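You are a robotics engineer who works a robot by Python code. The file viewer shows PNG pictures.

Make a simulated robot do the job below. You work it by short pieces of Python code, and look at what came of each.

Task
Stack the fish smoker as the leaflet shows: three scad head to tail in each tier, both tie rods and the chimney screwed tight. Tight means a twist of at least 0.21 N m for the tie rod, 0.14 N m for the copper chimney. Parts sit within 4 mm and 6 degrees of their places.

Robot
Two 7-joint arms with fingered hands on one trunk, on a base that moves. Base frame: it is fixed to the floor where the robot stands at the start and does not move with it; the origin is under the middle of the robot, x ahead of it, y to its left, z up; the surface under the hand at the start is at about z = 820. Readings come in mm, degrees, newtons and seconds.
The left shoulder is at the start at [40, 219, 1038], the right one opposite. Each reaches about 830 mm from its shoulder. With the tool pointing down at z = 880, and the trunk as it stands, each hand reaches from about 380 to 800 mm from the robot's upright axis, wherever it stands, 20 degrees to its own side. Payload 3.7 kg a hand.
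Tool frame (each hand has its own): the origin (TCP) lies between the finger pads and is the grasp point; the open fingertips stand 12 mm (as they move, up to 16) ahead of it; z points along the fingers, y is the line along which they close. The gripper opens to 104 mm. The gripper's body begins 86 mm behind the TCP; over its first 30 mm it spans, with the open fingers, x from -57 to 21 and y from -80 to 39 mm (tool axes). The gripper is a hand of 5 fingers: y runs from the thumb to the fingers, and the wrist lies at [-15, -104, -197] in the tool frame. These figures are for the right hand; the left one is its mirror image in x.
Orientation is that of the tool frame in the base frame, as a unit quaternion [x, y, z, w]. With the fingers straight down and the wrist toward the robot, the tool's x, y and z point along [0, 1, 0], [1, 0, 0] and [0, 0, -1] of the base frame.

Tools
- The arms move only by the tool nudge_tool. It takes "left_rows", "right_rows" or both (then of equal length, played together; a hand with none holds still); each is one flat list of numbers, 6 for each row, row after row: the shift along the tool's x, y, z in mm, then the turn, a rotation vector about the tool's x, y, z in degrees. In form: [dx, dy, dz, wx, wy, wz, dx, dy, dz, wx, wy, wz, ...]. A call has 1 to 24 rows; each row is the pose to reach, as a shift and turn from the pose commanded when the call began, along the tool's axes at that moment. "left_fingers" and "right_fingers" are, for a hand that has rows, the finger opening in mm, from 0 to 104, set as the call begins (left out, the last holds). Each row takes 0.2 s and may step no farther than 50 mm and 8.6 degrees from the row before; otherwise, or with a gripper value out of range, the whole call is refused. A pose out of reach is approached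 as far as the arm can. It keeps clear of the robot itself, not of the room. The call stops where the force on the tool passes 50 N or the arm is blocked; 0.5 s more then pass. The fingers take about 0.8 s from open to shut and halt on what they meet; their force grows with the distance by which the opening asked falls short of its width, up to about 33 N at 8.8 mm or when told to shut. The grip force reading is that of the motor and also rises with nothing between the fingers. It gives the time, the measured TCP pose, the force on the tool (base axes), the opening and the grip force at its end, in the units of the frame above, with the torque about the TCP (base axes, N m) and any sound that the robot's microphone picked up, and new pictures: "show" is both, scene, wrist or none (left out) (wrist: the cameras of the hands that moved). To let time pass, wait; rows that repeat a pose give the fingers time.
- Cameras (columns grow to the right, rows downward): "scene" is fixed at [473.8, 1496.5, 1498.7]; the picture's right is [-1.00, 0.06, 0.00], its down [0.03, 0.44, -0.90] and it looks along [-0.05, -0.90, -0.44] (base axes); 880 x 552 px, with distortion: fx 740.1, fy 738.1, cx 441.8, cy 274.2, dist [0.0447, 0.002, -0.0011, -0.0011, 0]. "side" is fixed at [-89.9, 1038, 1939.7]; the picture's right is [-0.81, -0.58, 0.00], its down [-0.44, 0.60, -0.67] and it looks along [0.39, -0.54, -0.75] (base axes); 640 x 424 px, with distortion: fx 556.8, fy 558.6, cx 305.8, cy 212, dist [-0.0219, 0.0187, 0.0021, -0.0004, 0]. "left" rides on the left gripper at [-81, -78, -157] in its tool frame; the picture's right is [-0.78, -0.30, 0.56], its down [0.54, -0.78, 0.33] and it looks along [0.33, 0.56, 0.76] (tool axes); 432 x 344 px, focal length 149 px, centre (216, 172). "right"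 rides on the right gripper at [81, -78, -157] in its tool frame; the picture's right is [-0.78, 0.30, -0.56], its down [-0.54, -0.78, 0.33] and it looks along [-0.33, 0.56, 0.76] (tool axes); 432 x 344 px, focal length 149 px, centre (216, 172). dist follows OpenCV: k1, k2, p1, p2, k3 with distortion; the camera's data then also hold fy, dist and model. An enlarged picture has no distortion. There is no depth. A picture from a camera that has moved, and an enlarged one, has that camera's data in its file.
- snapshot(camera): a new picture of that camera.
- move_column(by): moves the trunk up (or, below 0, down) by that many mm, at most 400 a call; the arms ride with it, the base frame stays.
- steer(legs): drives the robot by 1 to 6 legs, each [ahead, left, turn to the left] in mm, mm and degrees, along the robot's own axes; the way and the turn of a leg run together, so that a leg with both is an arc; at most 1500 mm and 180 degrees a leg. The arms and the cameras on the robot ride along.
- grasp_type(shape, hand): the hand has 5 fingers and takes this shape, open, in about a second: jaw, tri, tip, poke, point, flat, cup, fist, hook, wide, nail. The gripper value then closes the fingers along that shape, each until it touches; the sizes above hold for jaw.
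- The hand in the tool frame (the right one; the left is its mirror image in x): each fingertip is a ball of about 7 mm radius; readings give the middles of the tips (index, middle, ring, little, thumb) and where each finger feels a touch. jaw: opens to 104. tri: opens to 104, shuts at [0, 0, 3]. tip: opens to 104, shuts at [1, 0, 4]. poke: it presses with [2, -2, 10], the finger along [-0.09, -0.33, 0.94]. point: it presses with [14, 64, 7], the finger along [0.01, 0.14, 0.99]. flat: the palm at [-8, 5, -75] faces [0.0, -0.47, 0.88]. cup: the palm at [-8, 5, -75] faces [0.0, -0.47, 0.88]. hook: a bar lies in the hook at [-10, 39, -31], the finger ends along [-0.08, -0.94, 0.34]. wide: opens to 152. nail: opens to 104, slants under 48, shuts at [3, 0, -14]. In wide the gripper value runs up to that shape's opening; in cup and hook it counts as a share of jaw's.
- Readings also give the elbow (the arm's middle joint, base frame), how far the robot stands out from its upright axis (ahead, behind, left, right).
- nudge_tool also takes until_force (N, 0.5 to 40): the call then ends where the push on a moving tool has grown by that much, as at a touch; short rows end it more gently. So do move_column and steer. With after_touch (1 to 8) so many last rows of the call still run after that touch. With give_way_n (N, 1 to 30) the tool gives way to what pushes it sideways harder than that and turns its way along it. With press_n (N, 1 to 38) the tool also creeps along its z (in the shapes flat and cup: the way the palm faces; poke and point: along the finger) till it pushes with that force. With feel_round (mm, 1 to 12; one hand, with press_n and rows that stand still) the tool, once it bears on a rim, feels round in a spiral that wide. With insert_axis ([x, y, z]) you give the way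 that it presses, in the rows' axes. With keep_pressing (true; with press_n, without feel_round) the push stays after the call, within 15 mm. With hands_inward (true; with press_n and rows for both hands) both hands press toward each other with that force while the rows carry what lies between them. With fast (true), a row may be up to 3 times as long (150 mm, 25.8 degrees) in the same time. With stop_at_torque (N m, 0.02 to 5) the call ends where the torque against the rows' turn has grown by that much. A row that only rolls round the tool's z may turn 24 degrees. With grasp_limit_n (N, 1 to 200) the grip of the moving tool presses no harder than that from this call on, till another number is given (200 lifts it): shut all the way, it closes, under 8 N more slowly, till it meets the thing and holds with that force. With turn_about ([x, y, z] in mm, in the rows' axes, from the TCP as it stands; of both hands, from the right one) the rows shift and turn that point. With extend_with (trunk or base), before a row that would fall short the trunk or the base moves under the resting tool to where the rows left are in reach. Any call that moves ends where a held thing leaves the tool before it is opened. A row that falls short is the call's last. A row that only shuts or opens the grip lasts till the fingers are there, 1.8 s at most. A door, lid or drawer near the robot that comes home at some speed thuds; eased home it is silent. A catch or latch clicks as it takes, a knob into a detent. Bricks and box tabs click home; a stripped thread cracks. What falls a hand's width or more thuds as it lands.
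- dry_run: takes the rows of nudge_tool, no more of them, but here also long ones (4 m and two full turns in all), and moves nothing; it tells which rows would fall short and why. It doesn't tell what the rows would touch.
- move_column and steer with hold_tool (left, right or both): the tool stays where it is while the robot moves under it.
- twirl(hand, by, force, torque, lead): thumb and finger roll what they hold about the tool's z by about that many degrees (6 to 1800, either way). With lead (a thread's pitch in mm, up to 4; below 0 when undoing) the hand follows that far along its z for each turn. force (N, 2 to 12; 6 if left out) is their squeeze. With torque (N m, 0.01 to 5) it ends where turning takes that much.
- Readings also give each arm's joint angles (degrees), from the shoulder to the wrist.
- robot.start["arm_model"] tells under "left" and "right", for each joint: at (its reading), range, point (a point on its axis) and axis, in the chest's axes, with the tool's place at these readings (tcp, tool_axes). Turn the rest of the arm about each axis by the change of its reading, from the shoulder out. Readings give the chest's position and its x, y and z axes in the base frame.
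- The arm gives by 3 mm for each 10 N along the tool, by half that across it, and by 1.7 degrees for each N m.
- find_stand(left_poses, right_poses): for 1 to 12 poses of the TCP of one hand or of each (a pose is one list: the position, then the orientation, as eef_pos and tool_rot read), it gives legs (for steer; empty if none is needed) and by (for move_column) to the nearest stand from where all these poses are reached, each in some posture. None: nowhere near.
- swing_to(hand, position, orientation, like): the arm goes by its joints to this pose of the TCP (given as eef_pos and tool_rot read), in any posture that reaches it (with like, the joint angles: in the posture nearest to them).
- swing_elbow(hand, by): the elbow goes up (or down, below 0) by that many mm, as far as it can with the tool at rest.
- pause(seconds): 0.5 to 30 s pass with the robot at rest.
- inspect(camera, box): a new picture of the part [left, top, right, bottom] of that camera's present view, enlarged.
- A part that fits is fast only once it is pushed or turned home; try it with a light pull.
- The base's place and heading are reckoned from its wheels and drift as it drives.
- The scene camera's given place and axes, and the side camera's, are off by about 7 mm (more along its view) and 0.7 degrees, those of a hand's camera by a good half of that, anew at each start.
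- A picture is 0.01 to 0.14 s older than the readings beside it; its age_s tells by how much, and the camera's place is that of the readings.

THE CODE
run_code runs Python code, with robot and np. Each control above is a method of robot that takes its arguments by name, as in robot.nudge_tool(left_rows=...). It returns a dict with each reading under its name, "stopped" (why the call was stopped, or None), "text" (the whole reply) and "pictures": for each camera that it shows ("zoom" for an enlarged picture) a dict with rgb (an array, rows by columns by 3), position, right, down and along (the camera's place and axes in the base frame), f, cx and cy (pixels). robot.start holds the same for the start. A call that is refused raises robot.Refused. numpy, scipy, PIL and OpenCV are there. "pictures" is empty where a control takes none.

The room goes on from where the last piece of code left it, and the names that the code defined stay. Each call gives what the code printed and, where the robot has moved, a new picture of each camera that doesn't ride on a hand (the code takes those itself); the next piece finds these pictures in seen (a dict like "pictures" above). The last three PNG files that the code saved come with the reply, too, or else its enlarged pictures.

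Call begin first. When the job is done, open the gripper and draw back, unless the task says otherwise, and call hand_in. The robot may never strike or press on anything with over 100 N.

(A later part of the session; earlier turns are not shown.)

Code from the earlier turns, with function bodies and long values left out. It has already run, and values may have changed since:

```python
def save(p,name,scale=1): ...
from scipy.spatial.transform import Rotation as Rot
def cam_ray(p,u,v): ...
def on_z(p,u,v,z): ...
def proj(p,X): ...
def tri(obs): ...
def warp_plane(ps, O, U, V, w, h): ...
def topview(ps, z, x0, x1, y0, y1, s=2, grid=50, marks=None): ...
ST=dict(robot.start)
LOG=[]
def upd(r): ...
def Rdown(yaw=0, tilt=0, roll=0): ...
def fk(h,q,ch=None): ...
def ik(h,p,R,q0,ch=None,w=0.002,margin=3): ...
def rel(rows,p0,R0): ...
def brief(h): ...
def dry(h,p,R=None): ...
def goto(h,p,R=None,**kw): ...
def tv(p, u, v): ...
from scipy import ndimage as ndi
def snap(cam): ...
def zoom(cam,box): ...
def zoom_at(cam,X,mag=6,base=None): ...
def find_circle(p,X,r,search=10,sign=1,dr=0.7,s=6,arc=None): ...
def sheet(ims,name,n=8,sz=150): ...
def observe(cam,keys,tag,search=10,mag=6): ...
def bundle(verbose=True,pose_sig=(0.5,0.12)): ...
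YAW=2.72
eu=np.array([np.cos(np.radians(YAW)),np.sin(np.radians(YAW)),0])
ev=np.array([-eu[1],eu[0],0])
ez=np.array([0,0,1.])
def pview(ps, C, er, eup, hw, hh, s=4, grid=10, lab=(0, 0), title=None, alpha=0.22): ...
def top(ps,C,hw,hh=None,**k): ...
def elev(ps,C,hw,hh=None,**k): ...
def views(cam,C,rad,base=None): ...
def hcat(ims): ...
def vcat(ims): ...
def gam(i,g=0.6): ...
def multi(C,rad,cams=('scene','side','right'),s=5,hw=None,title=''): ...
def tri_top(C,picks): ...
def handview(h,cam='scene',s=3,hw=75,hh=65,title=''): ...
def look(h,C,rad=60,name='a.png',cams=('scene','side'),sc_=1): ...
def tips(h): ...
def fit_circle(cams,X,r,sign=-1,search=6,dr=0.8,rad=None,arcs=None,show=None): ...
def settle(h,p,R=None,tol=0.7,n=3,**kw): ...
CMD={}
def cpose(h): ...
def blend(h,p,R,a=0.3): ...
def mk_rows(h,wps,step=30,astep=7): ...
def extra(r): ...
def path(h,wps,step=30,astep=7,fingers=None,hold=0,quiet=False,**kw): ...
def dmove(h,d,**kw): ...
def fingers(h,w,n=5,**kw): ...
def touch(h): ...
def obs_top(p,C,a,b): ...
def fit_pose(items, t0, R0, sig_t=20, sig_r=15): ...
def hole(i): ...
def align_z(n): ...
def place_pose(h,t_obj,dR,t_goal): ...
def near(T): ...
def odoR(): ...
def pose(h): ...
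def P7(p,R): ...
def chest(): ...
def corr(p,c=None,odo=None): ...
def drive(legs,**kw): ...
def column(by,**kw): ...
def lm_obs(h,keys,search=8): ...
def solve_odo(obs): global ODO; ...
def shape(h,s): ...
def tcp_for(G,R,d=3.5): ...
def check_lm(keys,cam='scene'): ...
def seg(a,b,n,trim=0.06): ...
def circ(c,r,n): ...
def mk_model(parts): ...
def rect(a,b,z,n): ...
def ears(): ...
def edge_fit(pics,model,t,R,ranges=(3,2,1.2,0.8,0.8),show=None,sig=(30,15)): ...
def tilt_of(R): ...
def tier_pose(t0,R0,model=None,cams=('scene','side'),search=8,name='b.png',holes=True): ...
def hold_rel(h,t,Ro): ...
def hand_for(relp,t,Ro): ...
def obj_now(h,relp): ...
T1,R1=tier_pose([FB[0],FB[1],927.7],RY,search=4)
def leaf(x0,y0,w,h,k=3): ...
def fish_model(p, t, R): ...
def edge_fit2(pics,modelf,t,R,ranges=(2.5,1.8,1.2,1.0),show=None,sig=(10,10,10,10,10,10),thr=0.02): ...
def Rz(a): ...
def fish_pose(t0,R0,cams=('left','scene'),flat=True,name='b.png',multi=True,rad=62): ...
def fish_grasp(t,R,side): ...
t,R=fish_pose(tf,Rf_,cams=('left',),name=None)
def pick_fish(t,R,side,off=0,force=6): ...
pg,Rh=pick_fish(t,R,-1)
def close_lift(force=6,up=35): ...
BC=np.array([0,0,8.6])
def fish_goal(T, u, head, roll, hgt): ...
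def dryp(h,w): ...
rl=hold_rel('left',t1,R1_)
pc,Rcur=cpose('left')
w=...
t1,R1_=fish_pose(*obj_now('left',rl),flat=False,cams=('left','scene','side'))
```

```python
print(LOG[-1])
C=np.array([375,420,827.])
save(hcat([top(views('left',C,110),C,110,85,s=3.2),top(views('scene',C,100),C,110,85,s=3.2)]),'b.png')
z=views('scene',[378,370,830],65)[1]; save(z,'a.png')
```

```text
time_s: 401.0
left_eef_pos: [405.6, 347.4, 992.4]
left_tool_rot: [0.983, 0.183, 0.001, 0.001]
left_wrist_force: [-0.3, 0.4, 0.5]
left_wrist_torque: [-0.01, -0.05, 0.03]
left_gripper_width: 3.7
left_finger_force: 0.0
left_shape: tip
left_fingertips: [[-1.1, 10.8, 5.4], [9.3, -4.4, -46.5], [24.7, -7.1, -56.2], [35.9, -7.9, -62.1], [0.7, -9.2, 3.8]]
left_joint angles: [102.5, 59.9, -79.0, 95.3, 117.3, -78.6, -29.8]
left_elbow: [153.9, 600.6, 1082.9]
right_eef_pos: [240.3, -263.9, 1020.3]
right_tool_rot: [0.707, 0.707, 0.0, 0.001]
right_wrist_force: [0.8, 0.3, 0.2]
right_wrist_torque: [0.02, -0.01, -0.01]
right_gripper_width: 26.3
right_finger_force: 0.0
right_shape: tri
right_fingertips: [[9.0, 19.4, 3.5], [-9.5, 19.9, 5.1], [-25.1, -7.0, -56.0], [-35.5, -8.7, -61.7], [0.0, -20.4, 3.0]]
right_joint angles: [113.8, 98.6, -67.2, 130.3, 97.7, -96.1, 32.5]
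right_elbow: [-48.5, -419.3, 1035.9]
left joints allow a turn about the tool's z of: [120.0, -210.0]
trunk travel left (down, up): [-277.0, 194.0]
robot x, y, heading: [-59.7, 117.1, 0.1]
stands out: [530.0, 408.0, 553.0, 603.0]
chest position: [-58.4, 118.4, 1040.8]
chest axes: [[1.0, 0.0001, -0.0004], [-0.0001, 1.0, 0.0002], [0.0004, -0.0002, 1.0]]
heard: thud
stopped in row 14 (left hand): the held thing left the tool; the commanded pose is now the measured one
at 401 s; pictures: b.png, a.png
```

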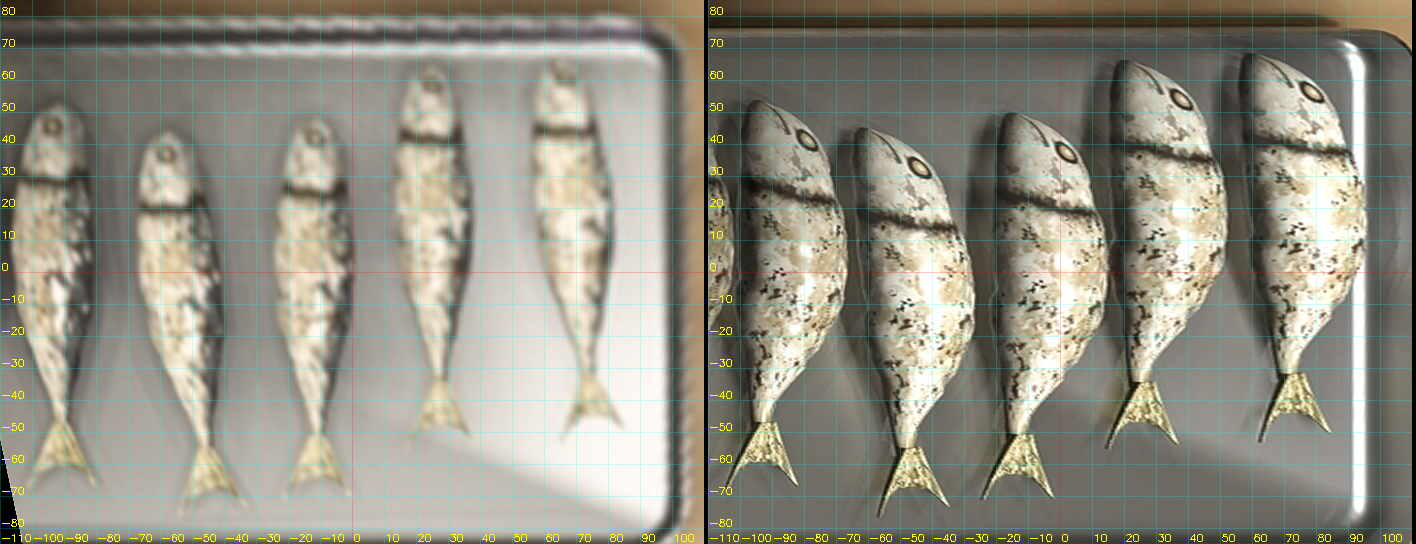

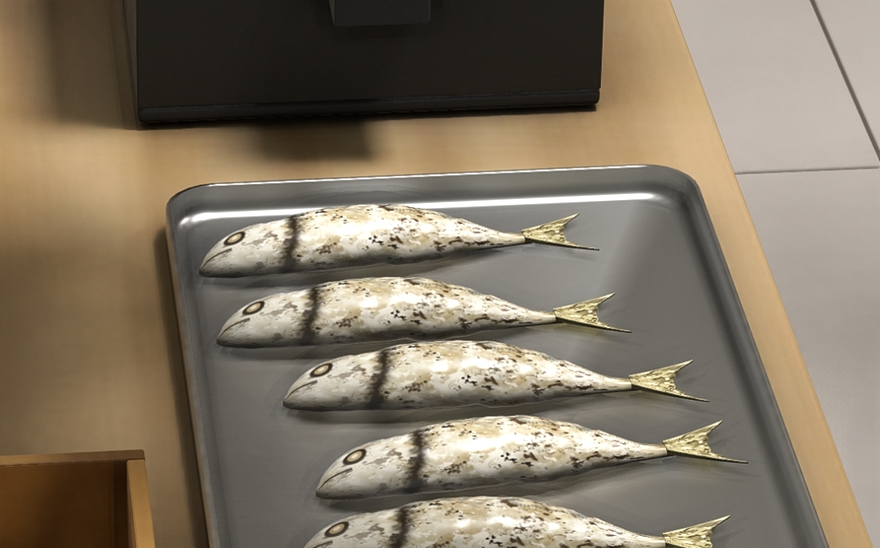

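```python
fingers('left',30)
tf,Rf_=fish_pose(np.array([386.5,352,823]),Rz(6),cams=('scene',),name=None)
def over_fish(tf,Rf_,side,off=0):
    pg,Rh=fish_grasp(tf,Rf_,side)
    path('left',[(pg+[0,8,60],Rh),(pg+[0,1,24],Rh)],step=14,astep=6,hold=2)
    return fish_pose(tf,Rf_,cams=('left',),name='c.png')
t,R=over_fish(tf,Rf_,-1)
def down_fish(t,R,side,off=0,press=2.5):
    pg,Rh=fish_grasp(t,R,side); CMD.pop('left',None)
    pg=pg+Rh.apply([-0.4,0.5+off,0])
    path('left',[(pg+[0,0,14],Rh)],step=6,quiet=True)
    r=goto('left',pg+[0,0,1],Rh,step=2,until_force=3); print(touch('left'))
    r=upd(robot.nudge_tool(left_rows=[0.]*6*8,press_n=press)); LOG.append(r['text']); extra(r); CMD.pop('left',None)
    print(brief('left'),touch('left'))
down_fish(t,R,-1,off=-1)
look('left',pose('left')[0],55)
```

```text
fish [387.33 350.84 823.  ] yaw,pitch,roll [ 8.32  0.   -0.  ] inl 0.90
left p=[399.56 353.96 860.4 ] yaw=-81.8 z=[0.002, 0.0, -1.0] F=[-0.3, 0.5, 0.2] T=[0.0, 0.0, 0.0] w=26.9 gf=0.1 q=[85, 62, -80, 97, 116, -71, -50]
fish [385.09 349.95 823.  ] yaw,pitch,roll [ 8.11  0.   -0.  ] inl 0.88
left p=[396.75 351.16 836.4 ] yaw=-82.4 z=[0.0, 0.0, -1.0] F=[0.3, 0.5, 0.5] T=[-0.01, 0.03, -0.03] w=27.0 gf=0.1 q=[82, 62, -81, 98, 115, -68, -52]
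['left_touch: [[-3.1, 22.8, 12.7], -, -, -, -]']
left p=[397.26 351.66 836.  ] yaw=-82.4 z=[0.002, 0.0, -1.0] F=[-1.1, 0.6, 3.2] T=[0.06, 0.05, 0.01] w=30.2 gf=0.1 q=[82, 62, -81, 97, 115, -68, -52] ['left_touch: [[-3.1, 24.5, 11.4], -, -, -, [-3.9, -25.8, 11.8]]']
at 410 s; pictures: scene, side, c.png, a.png
```

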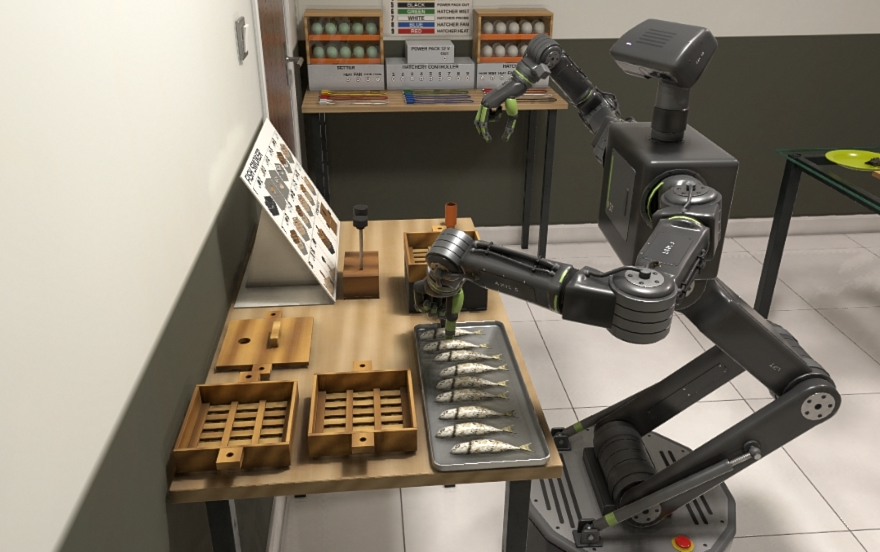

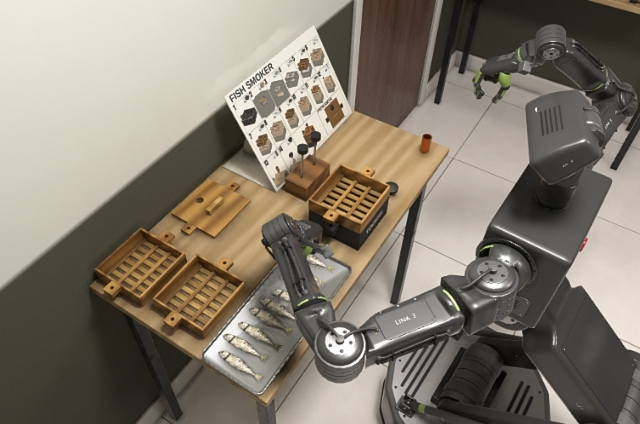

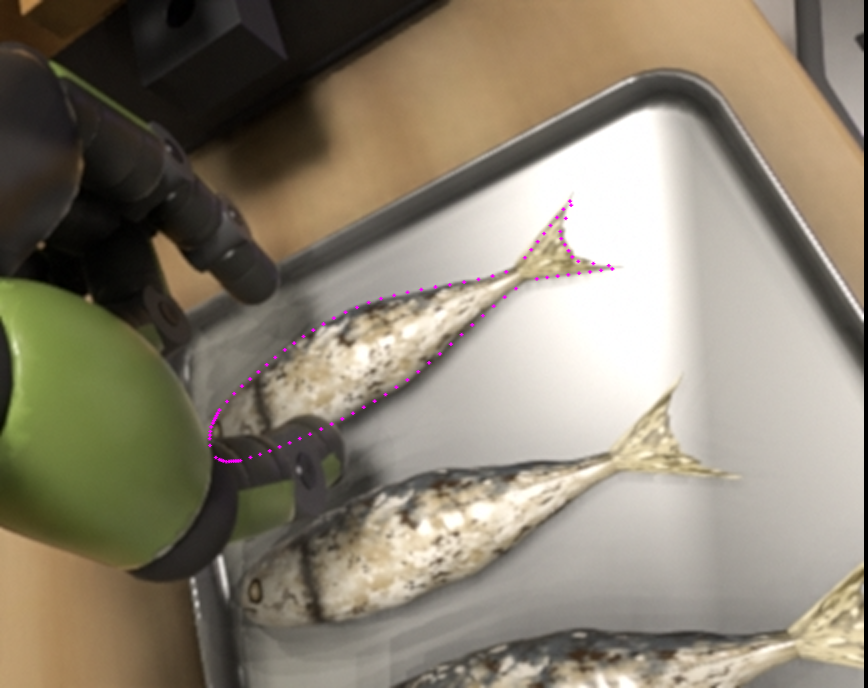

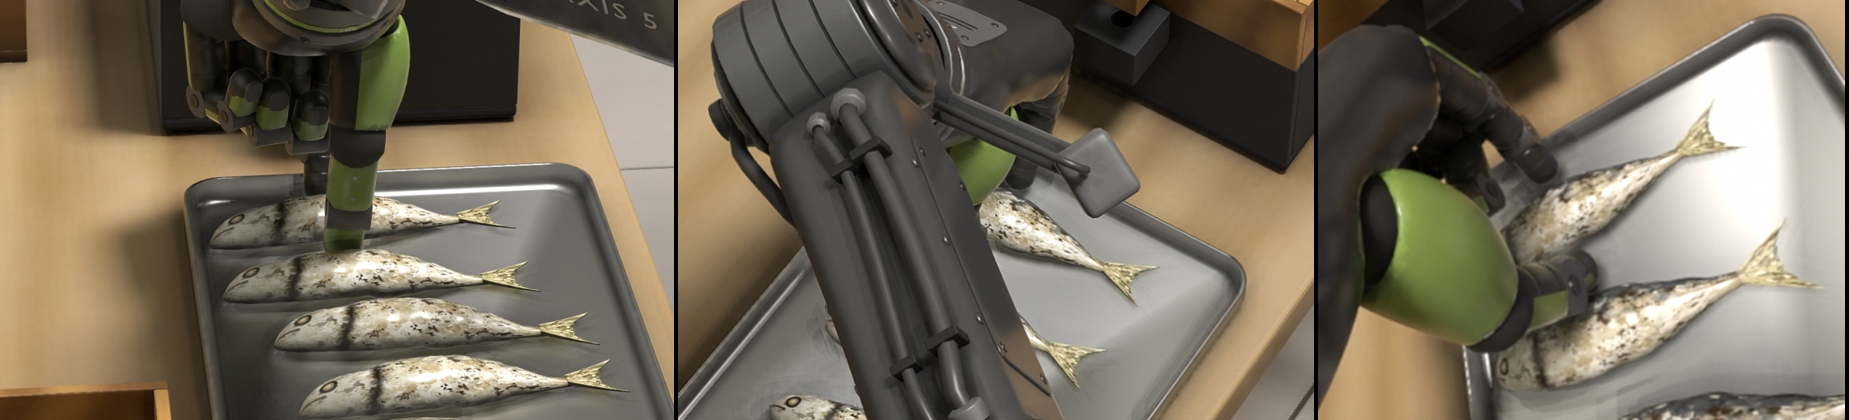

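```python
def gstate(h='left'):
    ft=ST[h+'_fingertips']; return f"t={ST['time_s']} w={ST[h+'_gripper_width']} gf={ST[h+'_finger_force']} {ft[0]} {ft[4]} {touch(h)}"
def wait(s):
    r=upd(robot.pause(seconds=s)); LOG.append(r['text']); extra(r); return r
r=upd(robot.nudge_tool(left_rows=[0.]*6*8,left_fingers=0,grasp_limit_n=5,press_n=2)); LOG.append(r['text']); extra(r); CMD.pop('left',None)
print(brief('left')); print(gstate())
dmove('left',[0,0,8],step=2,hold=1); print(gstate())
tt,RR=np.array(tf)+[0,0,8],Rf_
for i in range(5):
    tt,RR=fish_pose(tt,RR,flat=False,cams=('scene',),multi=False,name='b.png'); wait(3); print(gstate())
```

```text
left p=[396.36 351.66 836.  ] yaw=-82.4 z=[0.0, 0.0, -1.0] F=[0.0, 0.4, 1.8] T=[0.0, -0.02, 0.02] w=20.8 gf=5.1 q=[82, 62, -81, 98, 115, -68, -52]
t=411.6 w=20.8 gf=5.1 [0.8, 18.4, 4.2] [0.5, -16.7, 3.0] ['left_touch: [[0.6, 13.6, 6.6], -, -, -, [0.1, -12.1, 5.0]]']
left p=[395.66 351.86 842.9 ] yaw=-82.4 z=[0.002, 0.0, -1.0] F=[-0.7, -0.4, -0.4] T=[-0.03, 0.0, -0.02] w=20.8 gf=5.4 q=[83, 62, -80, 98, 115, -69, -51]
t=412.7 w=20.8 gf=5.4 [0.8, 18.4, 4.2] [-0.7, -15.4, 3.7] ['left_touch: [[-0.2, 12.2, 5.6], -, -, -, [1.1, -11.3, 4.4]]']
fish [387.58 351.73 831.89] yaw,pitch,roll [ 4.82  2.22 -2.34] inl 0.88
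t=415.7 w=21.8 gf=4.7 [0.8, 18.4, 4.2] [0.1, -17.0, 2.9] ['left_touch: [[0.1, 13.4, 4.8], -, -, -, [-0.1, -11.4, 4.0]]']
fish [386.88 350.91 832.2 ] yaw,pitch,roll [ 3.79  3.81 -4.79] inl 0.89
t=418.7 w=20.5 gf=5.4 [-0.2, 17.3, 3.5] [0.1, -17.0, 2.9] ['left_touch: [[-0.4, 12.8, 4.9], -, -, -, [1.3, -11.1, 4.4]]']
fish [387.1  352.47 832.55] yaw,pitch,roll [-0.22  5.47 -4.75] inl 0.87
t=421.7 w=20.5 gf=4.7 [-0.2, 17.3, 3.5] [0.1, -17.0, 2.9] ['left_touch: [[-0.6, 13.1, 3.7], -, -, -, [0.1, -11.3, 4.4]]']
fish [387.16 353.28 833.02] yaw,pitch,roll [-1.49  6.2  -4.88] inl 0.88
t=424.7 w=20.5 gf=5.1 [-0.2, 17.3, 3.5] [0.1, -17.0, 2.9] ['left_touch: [[-1.1, 13.7, 4.7], -, -, -, [0.8, -10.9, 5.3]]']
fish [387.25 353.88 833.39] yaw,pitch,roll [-2.51  6.81 -4.56] inl 0.89
t=427.7 w=20.8 gf=5.1 [-0.2, 17.3, 3.5] [0.1, -17.0, 2.9] ['left_touch: [[0.2, 12.9, 5.1], -, -, -, [-0.2, -11.0, 5.2]]']
at 428 s; pictures: scene, side, b.png
```

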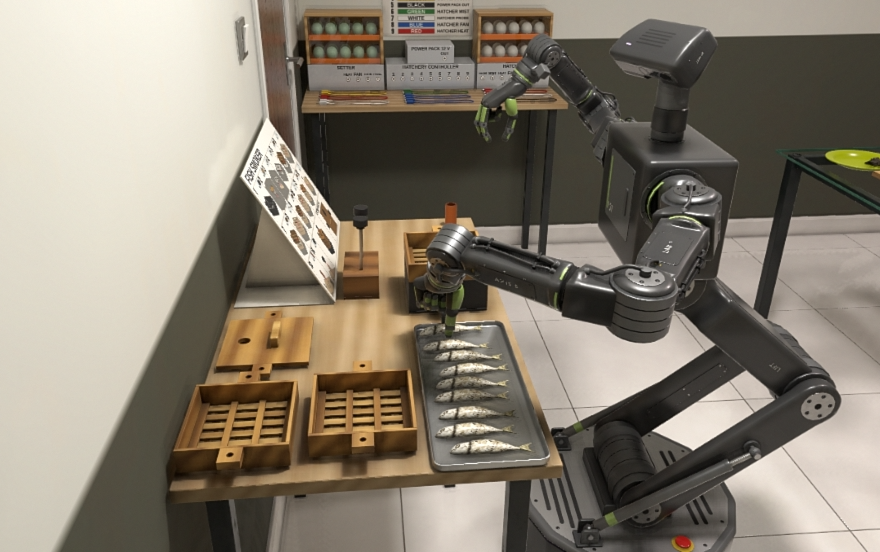

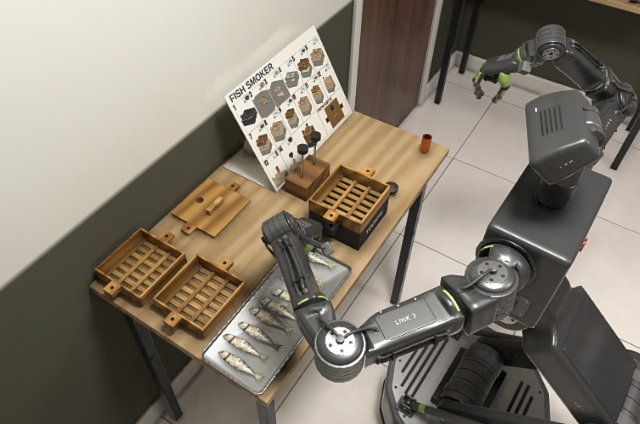

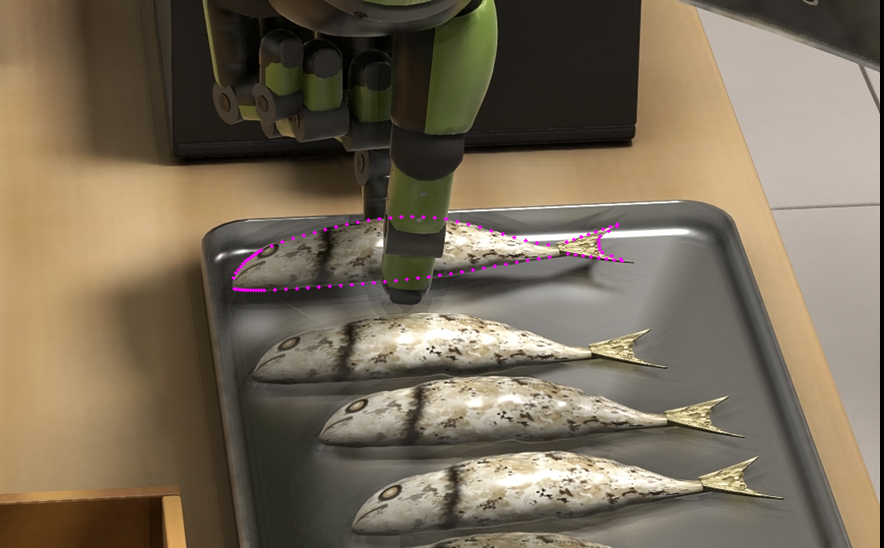

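```python
dmove('left',[-4,3,-7],step=1.5,until_force=2)
fingers('left',29)
dmove('left',[0,0,45],step=8,hold=1)
shape('left','tri'); fingers('left',29)
tf,Rf_=fish_pose(np.array([383,356,823.5]),Rz(-2),cams=('scene',))
save(handview('left',cam='side',s=5),'a.png'); print(ST['left_fingertips'])
```

```text
left p=[390.96 355.26 837.2 ] yaw=-82.4 z=[0.002, 0.0, -1.0] F=[0.0, -0.2, -0.7] T=[0.02, 0.04, -0.01] w=20.8 gf=4.8 q=[82, 63, -80, 98, 115, -68, -52]
left p=[391.96 354.66 883.  ] yaw=-82.4 z=[0.0, 0.0, -1.0] F=[0.0, 0.4, -0.4] T=[-0.01, 0.01, -0.01] w=30.0 gf=0.1 q=[86, 62, -77, 98, 116, -74, -49]
fish [379.04 355.11 823.5 ] yaw,pitch,roll [-0.57  0.    0.  ] inl 0.54
[[-8.7, 22.4, 4.3], [8.8, 20.7, 4.1], [25.5, -6.6, -55.5], [37.4, -9.2, -61.9], [0.0, -21.3, 3.3]]
at 436 s; pictures: scene, side, b.png, a.png
```

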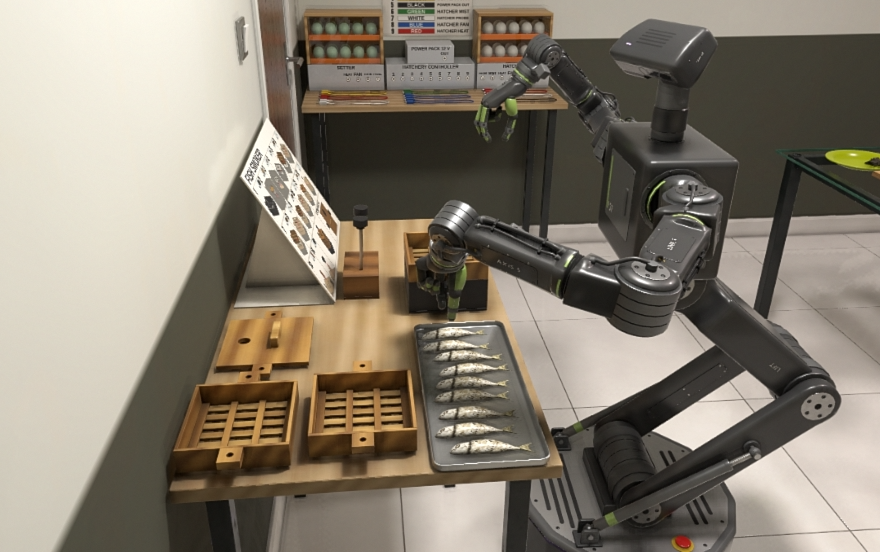

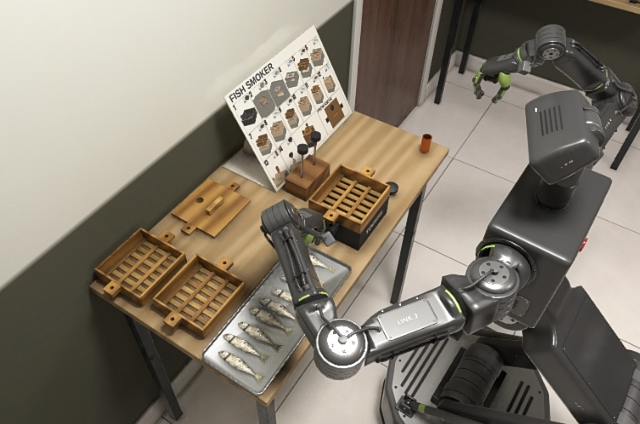

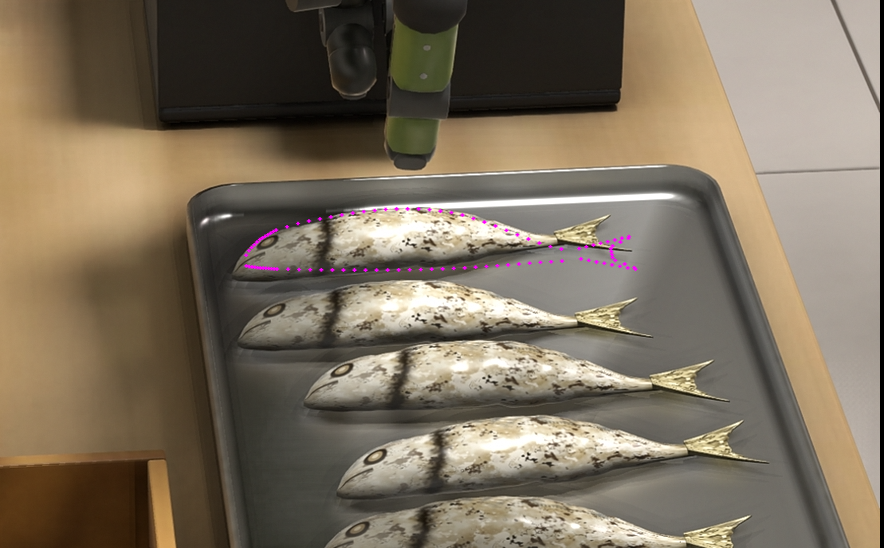

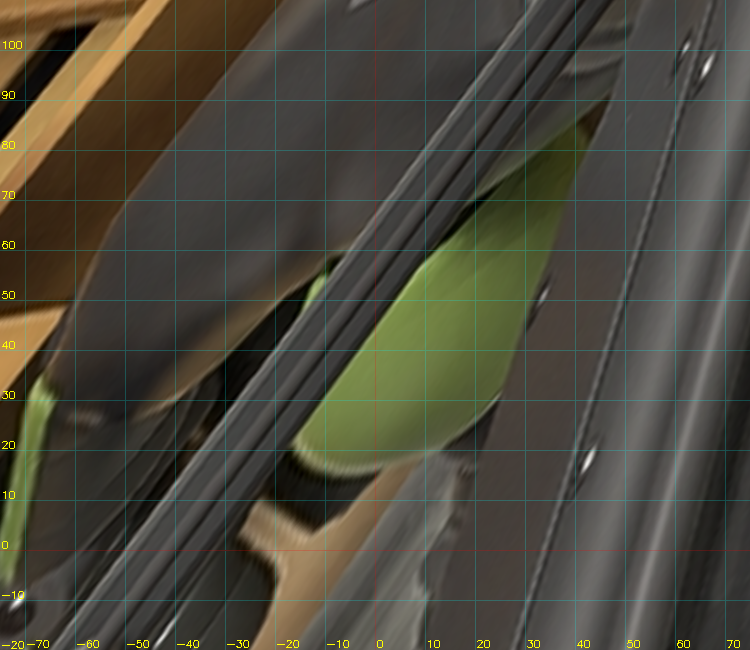

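```python
ZF=823.6
def fish_pose(t0,R0,cams=('left','scene'),flat=True,name='b.png',multi=True,rad=62,quiet=False):
    pics=[views(c,t0,rad)[1] for c in cams]; best=None
    sig=(10,10,0.01,0.01,0.01,10) if flat else (10,10,3,3,5,10)
    st=[(0,0,0)]+([(-3,0,0),(3,0,0),(0,3,0),(0,-3,0),(0,0,4),(0,0,-4)] if multi else [])
    if multi==2: st+=[(a,b,c) for a in(-4,4) for b in(-4,0,4) for c in(-7,7)]
    for dx,dy,da in st:
        t,R,inl=edge_fit2(pics,fish_model,np.array(t0)+R0.apply([dx,dy,0]),Rz(da)*R0,sig=sig)
        if best is None or inl>best[2]: best=(t,R,inl)
        if inl>0.85: break
    ims=[]; t,R,inl=edge_fit2(pics,fish_model,best[0],best[1],ranges=(1,),show=ims,sig=sig)
    if name: save(hcat(ims),name)
    if not quiet: print('fish',t,'yaw,pitch,roll',R.as_euler('ZYX',degrees=True),'inl %.2f'%inl)
    return t,R
def fish_grasp(t,R,side,along=13):
    yaw=R.as_euler('ZYX',degrees=True)[0]
    G=t+R.apply([along,0,0]); G[2]=832.5
    Rh=Rdown(yaw+side*90)
    return tcp_for(G,Rh),Rh
shape('left','tip'); fingers('left',30)
tf,Rf_=fish_pose(np.array([383,355,ZF]),Rz(6),cams=('scene',),multi=2,name=None)
t,R=over_fish(tf,Rf_,-1)
down_fish(t,R,-1,off=0,press=3)
def close_fish(force=5,press=3):
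    r=upd(robot.nudge_tool(left_rows=[0.]*6*8,left_fingers=0,grasp_limit_n=force,press_n=press)); LOG.append(r['text']); extra(r); CMD.pop('left',None)
    print(brief('left')); print(gstate())
close_fish(5,3)
pg0,Rg0=pose('left'); rl0=(Rg0.inv().apply(t-pg0),Rg0.inv()*R)
def inhand(rl,name='b.png',cams=('left','scene')):
    p,Rh=pose('left')
    t,R=fish_pose(p+Rh.apply(rl[0]),Rh*rl[1],flat=False,cams=cams,multi=False,name=name,quiet=True)
    n=(Rh.inv().apply(t-p),Rh.inv()*R)
    print('in hand',n[0],'rot vs start',(rl[1].inv()*n[1]).as_rotvec(degrees=True)); return n
print(rl0[0])
dmove('left',[0,0,9],step=2,hold=1); inhand(rl0)
for i in range(3): wait(4); print(gstate()); inhand(rl0)
```

```text
fish [383.59 353.43 823.6 ] yaw,pitch,roll [ 8.89  0.   -0.  ] inl 0.91
left p=[396.76 357.26 860.4 ] yaw=-80.9 z=[-0.0, 0.002, -1.0] F=[0.1, 1.1, 1.1] T=[-0.01, -0.01, 0.01] w=30.0 gf=0.1 q=[83, 62, -77, 98, 115, -71, -49]
fish [381.68 351.72 823.6 ] yaw,pitch,roll [ 9.09  0.   -0.  ] inl 0.80
left p=[393.76 353.46 836.  ] yaw=-80.5 z=[-0.0, 0.002, -1.0] F=[0.1, 0.1, 0.3] T=[-0.02, 0.0, -0.03] w=30.0 gf=0.0 q=[80, 63, -78, 98, 113, -68, -50]
[]
left p=[393.56 352.96 835.9 ] yaw=-80.7 z=[0.0, -0.002, -1.0] F=[-1.1, 0.5, 3.4] T=[0.02, -0.01, -0.02] w=25.3 gf=1.1 q=[80, 62, -78, 98, 113, -68, -50] ['left_touch: [[-1.3, 18.8, 10.6], -, -, -, [-1.9, -18.9, 10.2]]']
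left p=[393.46 352.96 836.2 ] yaw=-80.6 z=[0.002, 0.0, -1.0] F=[0.4, -0.1, 3.5] T=[-0.02, 0.01, 0.02] w=20.8 gf=5.5 q=[80, 62, -78, 98, 113, -68, -50]
t=447.7 w=20.8 gf=5.5 [-1.1, 16.6, 3.8] [-0.7, -16.7, 2.6] ['left_touch: [[-2.4, 14.6, 7.7], -, -, -, [-0.2, -13.7, 4.8]]']
[-11.84  -0.69  12.58]
left p=[395.46 351.96 844.5 ] yaw=-80.7 z=[0.0, 0.0, -1.0] F=[-1.2, 0.4, -0.8] T=[0.01, -0.04, 0.01] w=21.5 gf=5.1 q=[80, 62, -77, 98, 113, -69, -49]
in hand [-11.07   1.07  14.21] rot vs start [-0.74  0.17  0.13]
t=453.0 w=21.5 gf=5.2 [0.2, 17.4, 4.0] [-0.7, -16.7, 2.6] ['left_touch: [[-1.2, 12.6, 5.7], -, -, -, [-0.2, -12.2, 4.4]]']
in hand [-10.98   0.74  13.63] rot vs start [-1.3   0.08  0.36]
t=457.0 w=20.0 gf=4.8 [0.2, 17.4, 4.0] [-0.7, -16.7, 2.6] ['left_touch: [[0.1, 12.3, 4.6], -, -, -, [1.4, -12.0, 5.7]]']
in hand [-10.94   1.21  14.24] rot vs start [-2.88 -0.01 -1.27]
t=461.0 w=20.0 gf=4.9 [0.2, 17.4, 4.0] [-0.7, -16.7, 2.6] ['left_touch: [[0.4, 13.3, 5.2], -, -, -, [1.1, -12.4, 5.8]]']
in hand [-10.88   1.09  14.13] rot vs start [-3.19 -0.08 -1.13]
at 461 s; pictures: scene, side, c.png, b.png
```

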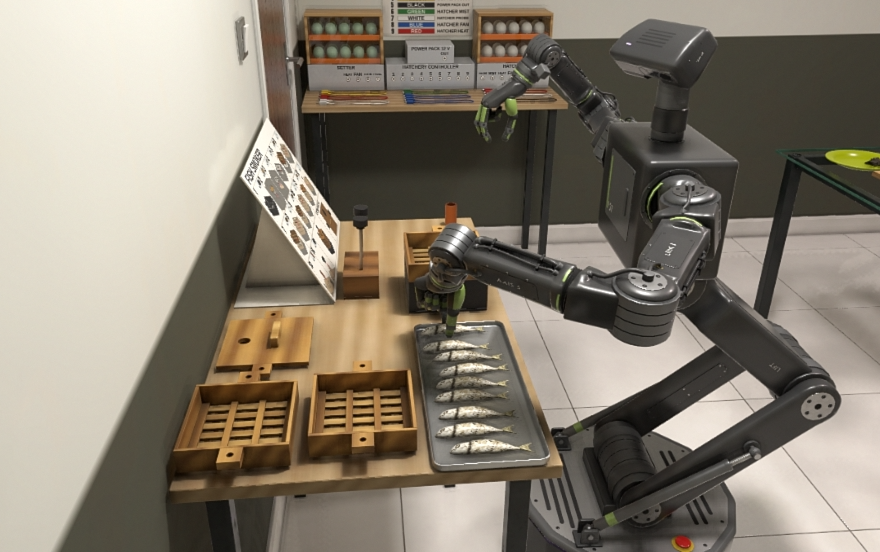

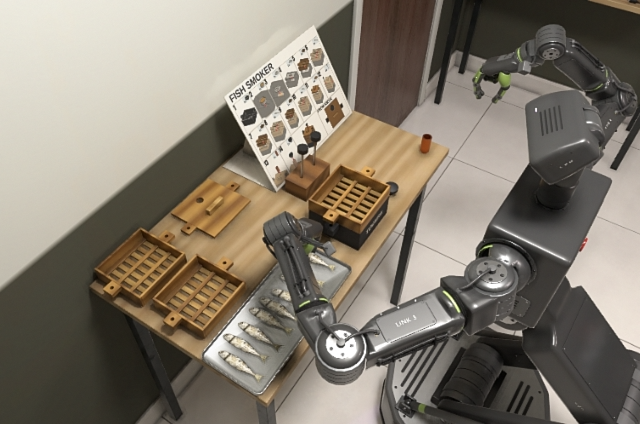

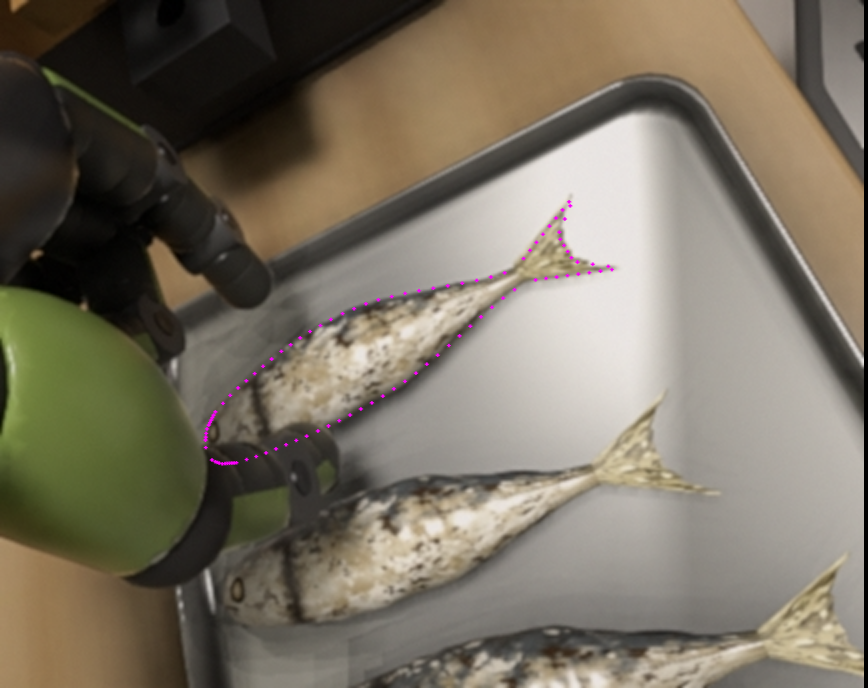

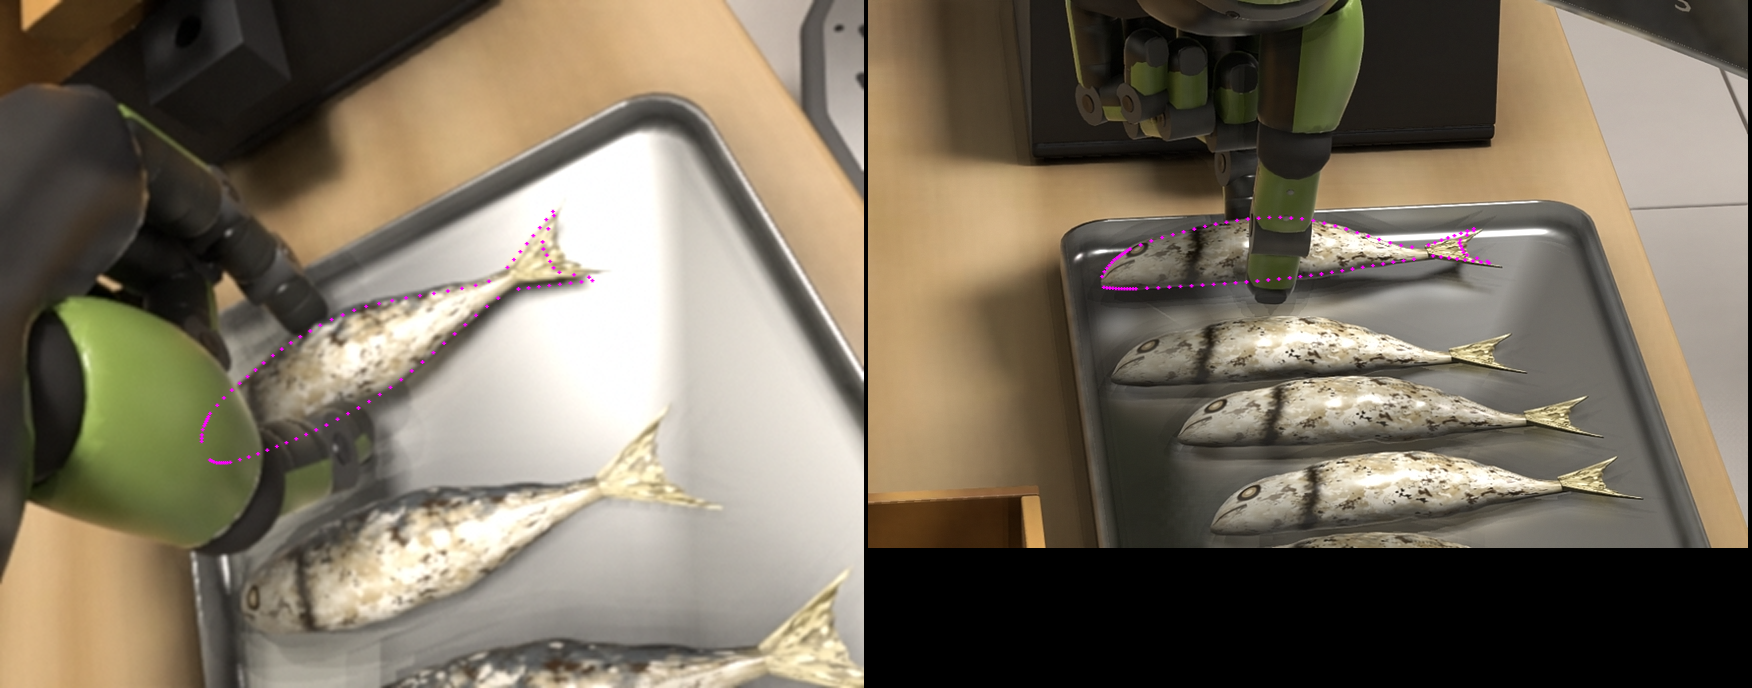

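```python
def smooth(h,wps,vmax=12,amax=4,hold=2,**kw):
    # eased, corner-rounded rows; vmax mm/row, amax deg/row
    rows=mk_rows(h,wps,vmax/8,amax/8); p0,R0=cpose(h); rows=[(p0,R0)]+rows
    Pp=np.array([p for p,R in rows]); Q=np.array([R.as_quat() for p,R in rows])
    for i in range(1,len(Q)):
        if Q[i]@Q[i-1]<0: Q[i]*=-1
    k=12; pad=lambda A:np.vstack([np.repeat(A[:1],k,0),A,np.repeat(A[-1:],k+8,0)])
    Pp=ndi.uniform_filter1d(pad(Pp),2*k+1,axis=0,mode='nearest'); Q=ndi.uniform_filter1d(pad(Q),2*k+1,axis=0,mode='nearest')
    w=[(Pp[i],Rot.from_quat(Q[i])) for i in list(range(8,len(Pp)-1,8))+[len(Pp)-1]]
    return path(h,w,step=45,astep=8,hold=hold,**kw)
def handpic():
    return np.asarray(zoom('left',[150,125,300,245])['rgb']).astype(np.uint8)
hp=[handpic()]
pc,Rcur=cpose('left')
smooth('left',[(pc+[0,0,18],Rcur),([540,380,862],Rcur)],vmax=10); print(gstate()); hp.append(handpic())
r=smooth('left',[([540,380,858],Rdown(YAW))]); print(gstate()); hp.append(handpic())
if not r['stopped']:
    r=smooth('left',[([540,380,862],Rdown(YAW,20)),([530,380,862],Rdown(YAW,-20)),([520,380,858],Rdown(YAW))]); print(gstate()); hp.append(handpic())
if not r['stopped']:
    r=path('left',[([520,380,880],None),([520,410,858],None),([520,350,858],Rdown(-30)),([520,380,858],Rdown(YAW))],step=18,astep=5,hold=2); print(gstate()); hp.append(handpic())
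save(vcat([hcat(hp[:3]),hcat(hp[3:])]) if len(hp)>3 else hcat(hp),'a.png')
inhand(rl0)
```

```text
> stopped in row 8 (left hand): the held thing left the tool; the commanded pose is now the measured one
STOPPED: stopped in row 8 (left hand): the held thing left the tool; the commanded pose is now the measured one
left p=[419.66 357.64 863.7 ] yaw=-80.7 z=[0.002, 0.002, -1.0] F=[-0.7, -0.6, 0.0] T=[0.01, 0.01, -0.05] w=3.0 gf=0.0 q=[82, 59, -76, 92, 114, -74, -51]
t=462.9 w=3.0 gf=0.0 [-1.2, 9.2, 4.2] [-0.4, -9.7, 2.6] []
left p=[541.77 378.96 855.9 ] yaw=2.8 z=[-0.003, -0.003, -1.0] F=[-0.2, 0.5, 0.0] T=[-0.03, -0.01, 0.01] w=0.2 gf=4.9 q=[86, 49, -84, 90, 61, -68, 48]
t=469.1 w=0.2 gf=4.9 [-2.1, 4.2, 3.6] [0.4, -5.7, 3.0] []
left p=[521.07 379.27 857.1 ] yaw=2.9 z=[0.001, 0.001, -1.0] F=[0.0, 0.4, -0.3] T=[-0.02, 0.0, 0.0] w=0.2 gf=4.8 q=[87, 52, -85, 96, 60, -68, 51]
t=475.5 w=0.2 gf=4.8 [-2.1, 4.2, 3.6] [0.4, -5.7, 3.0] []
left p=[519.37 379.38 856.9 ] yaw=2.7 z=[-0.003, -0.006, -1.0] F=[-0.9, -1.0, 0.2] T=[0.0, 0.01, 0.0] w=0.2 gf=4.5 q=[87, 52, -85, 96, 61, -68, 51]
t=480.5 w=0.2 gf=4.5 [-2.1, 4.2, 3.6] [0.4, -5.7, 3.0] []
in hand [-10.43   0.19  15.04] rot vs start [-0.07  2.37  0.05]
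at 483 s; pictures: scene, side, a.png, b.png
```

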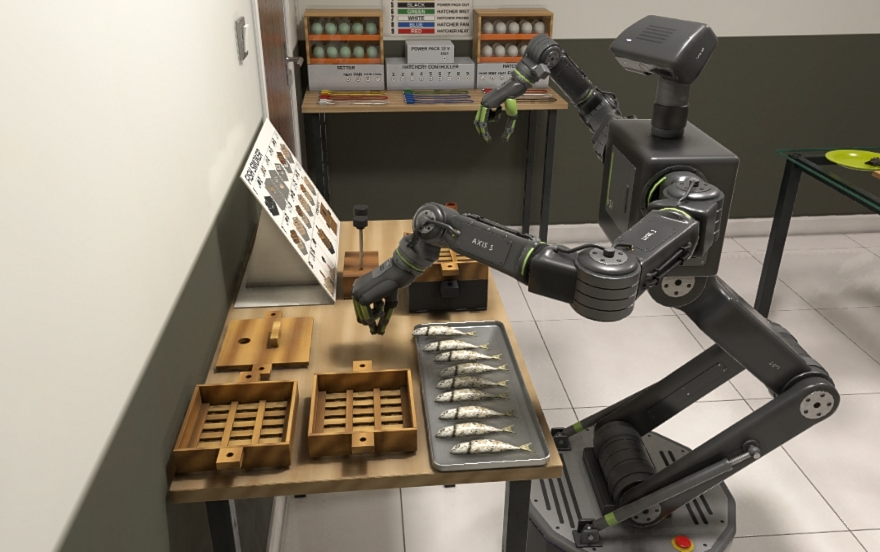

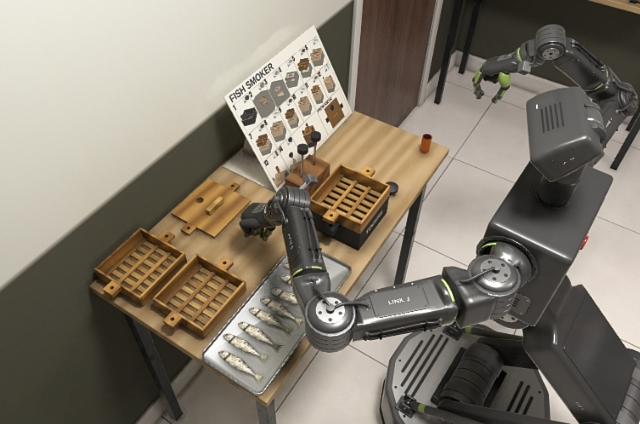

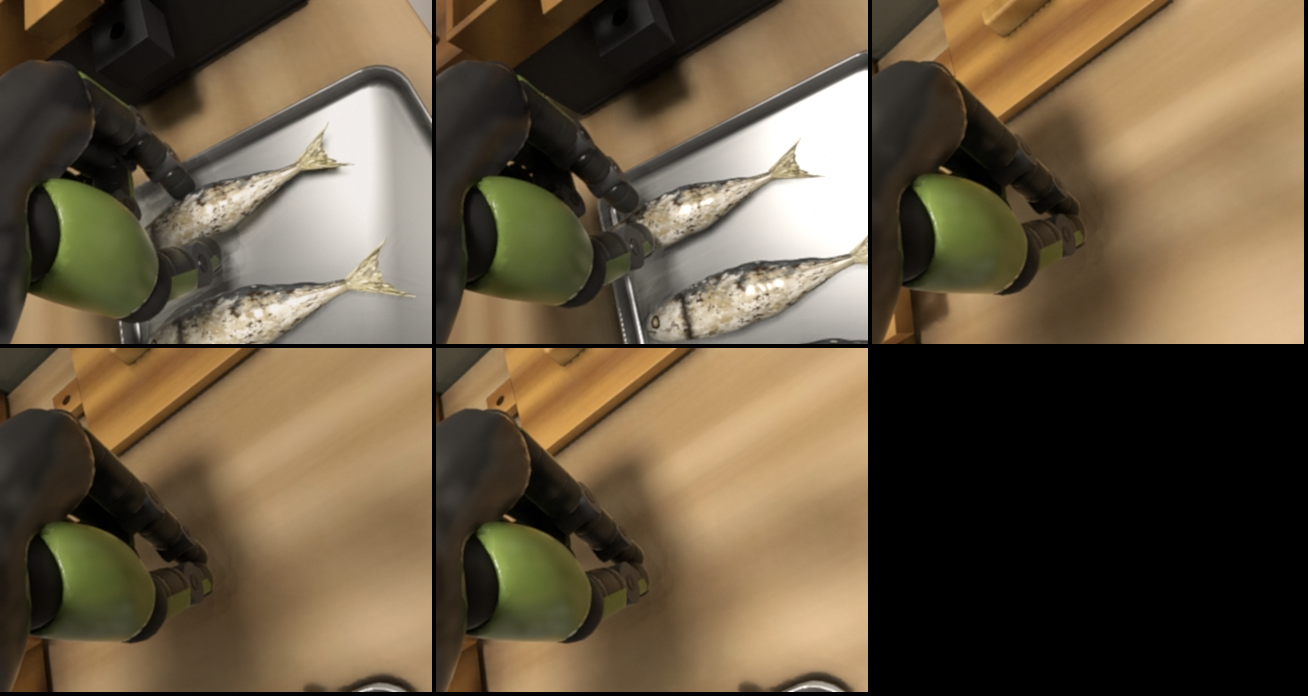

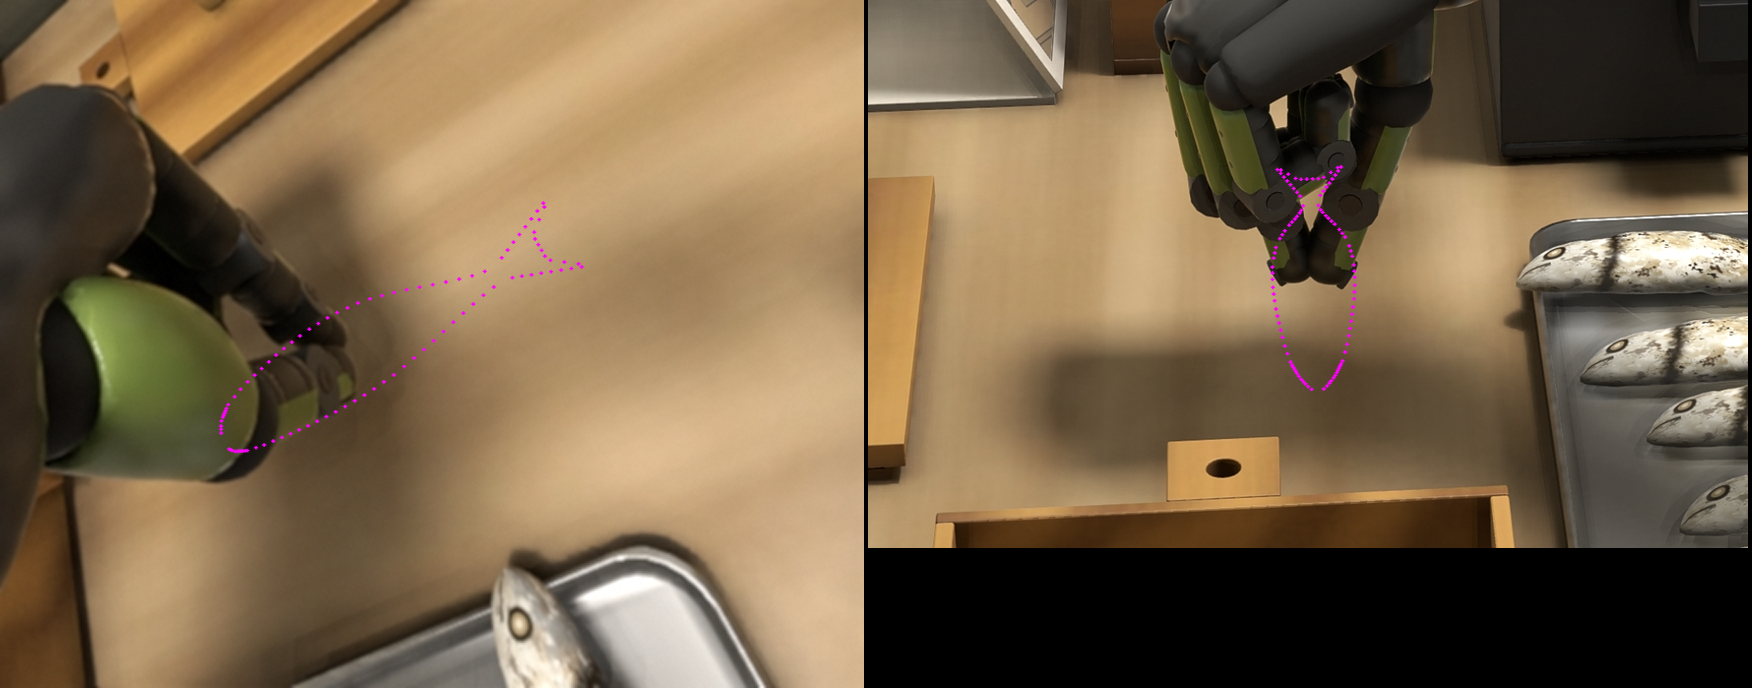

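```python
class Lost(Exception): pass
_path=path
def path(h,wps,**kw):
    r=_path(h,wps,**kw)
    if r['stopped'] and ('left the tool' in r['stopped'] or 'until_force' not in kw and 'stop_at_torque' not in kw): raise Lost(r['stopped'])
    if 'out of reach' in r['text']: raise Lost('short')
    return r
fingers('left',30)
smooth('left',[([500,380,900],Rdown(-30)),([430,380,900],Rdown(-80))],vmax=20,amax=6)
t0=np.array([402,353,829.]); R0_=Rz(6)*Rot.from_rotvec([0,-5,0],degrees=True)
t,R=fish_pose(t0,R0_,flat=False,multi=2)
save(views('scene',t,55)[1],'a.png',1.4)
```

```text
left p=[430.07 380.63 901.1 ] yaw=-80.2 z=[0.0, -0.002, -1.0] F=[0.0, -0.1, -0.5] T=[0.02, -0.03, -0.02] w=28.3 gf=0.0 q=[85, 58, -74, 86, 116, -79, -53]
fish [400.37 353.5  827.73] yaw,pitch,roll [ 5.83 -4.36 -1.29] inl 0.90
at 491 s; pictures: scene, side, b.png, a.png
```

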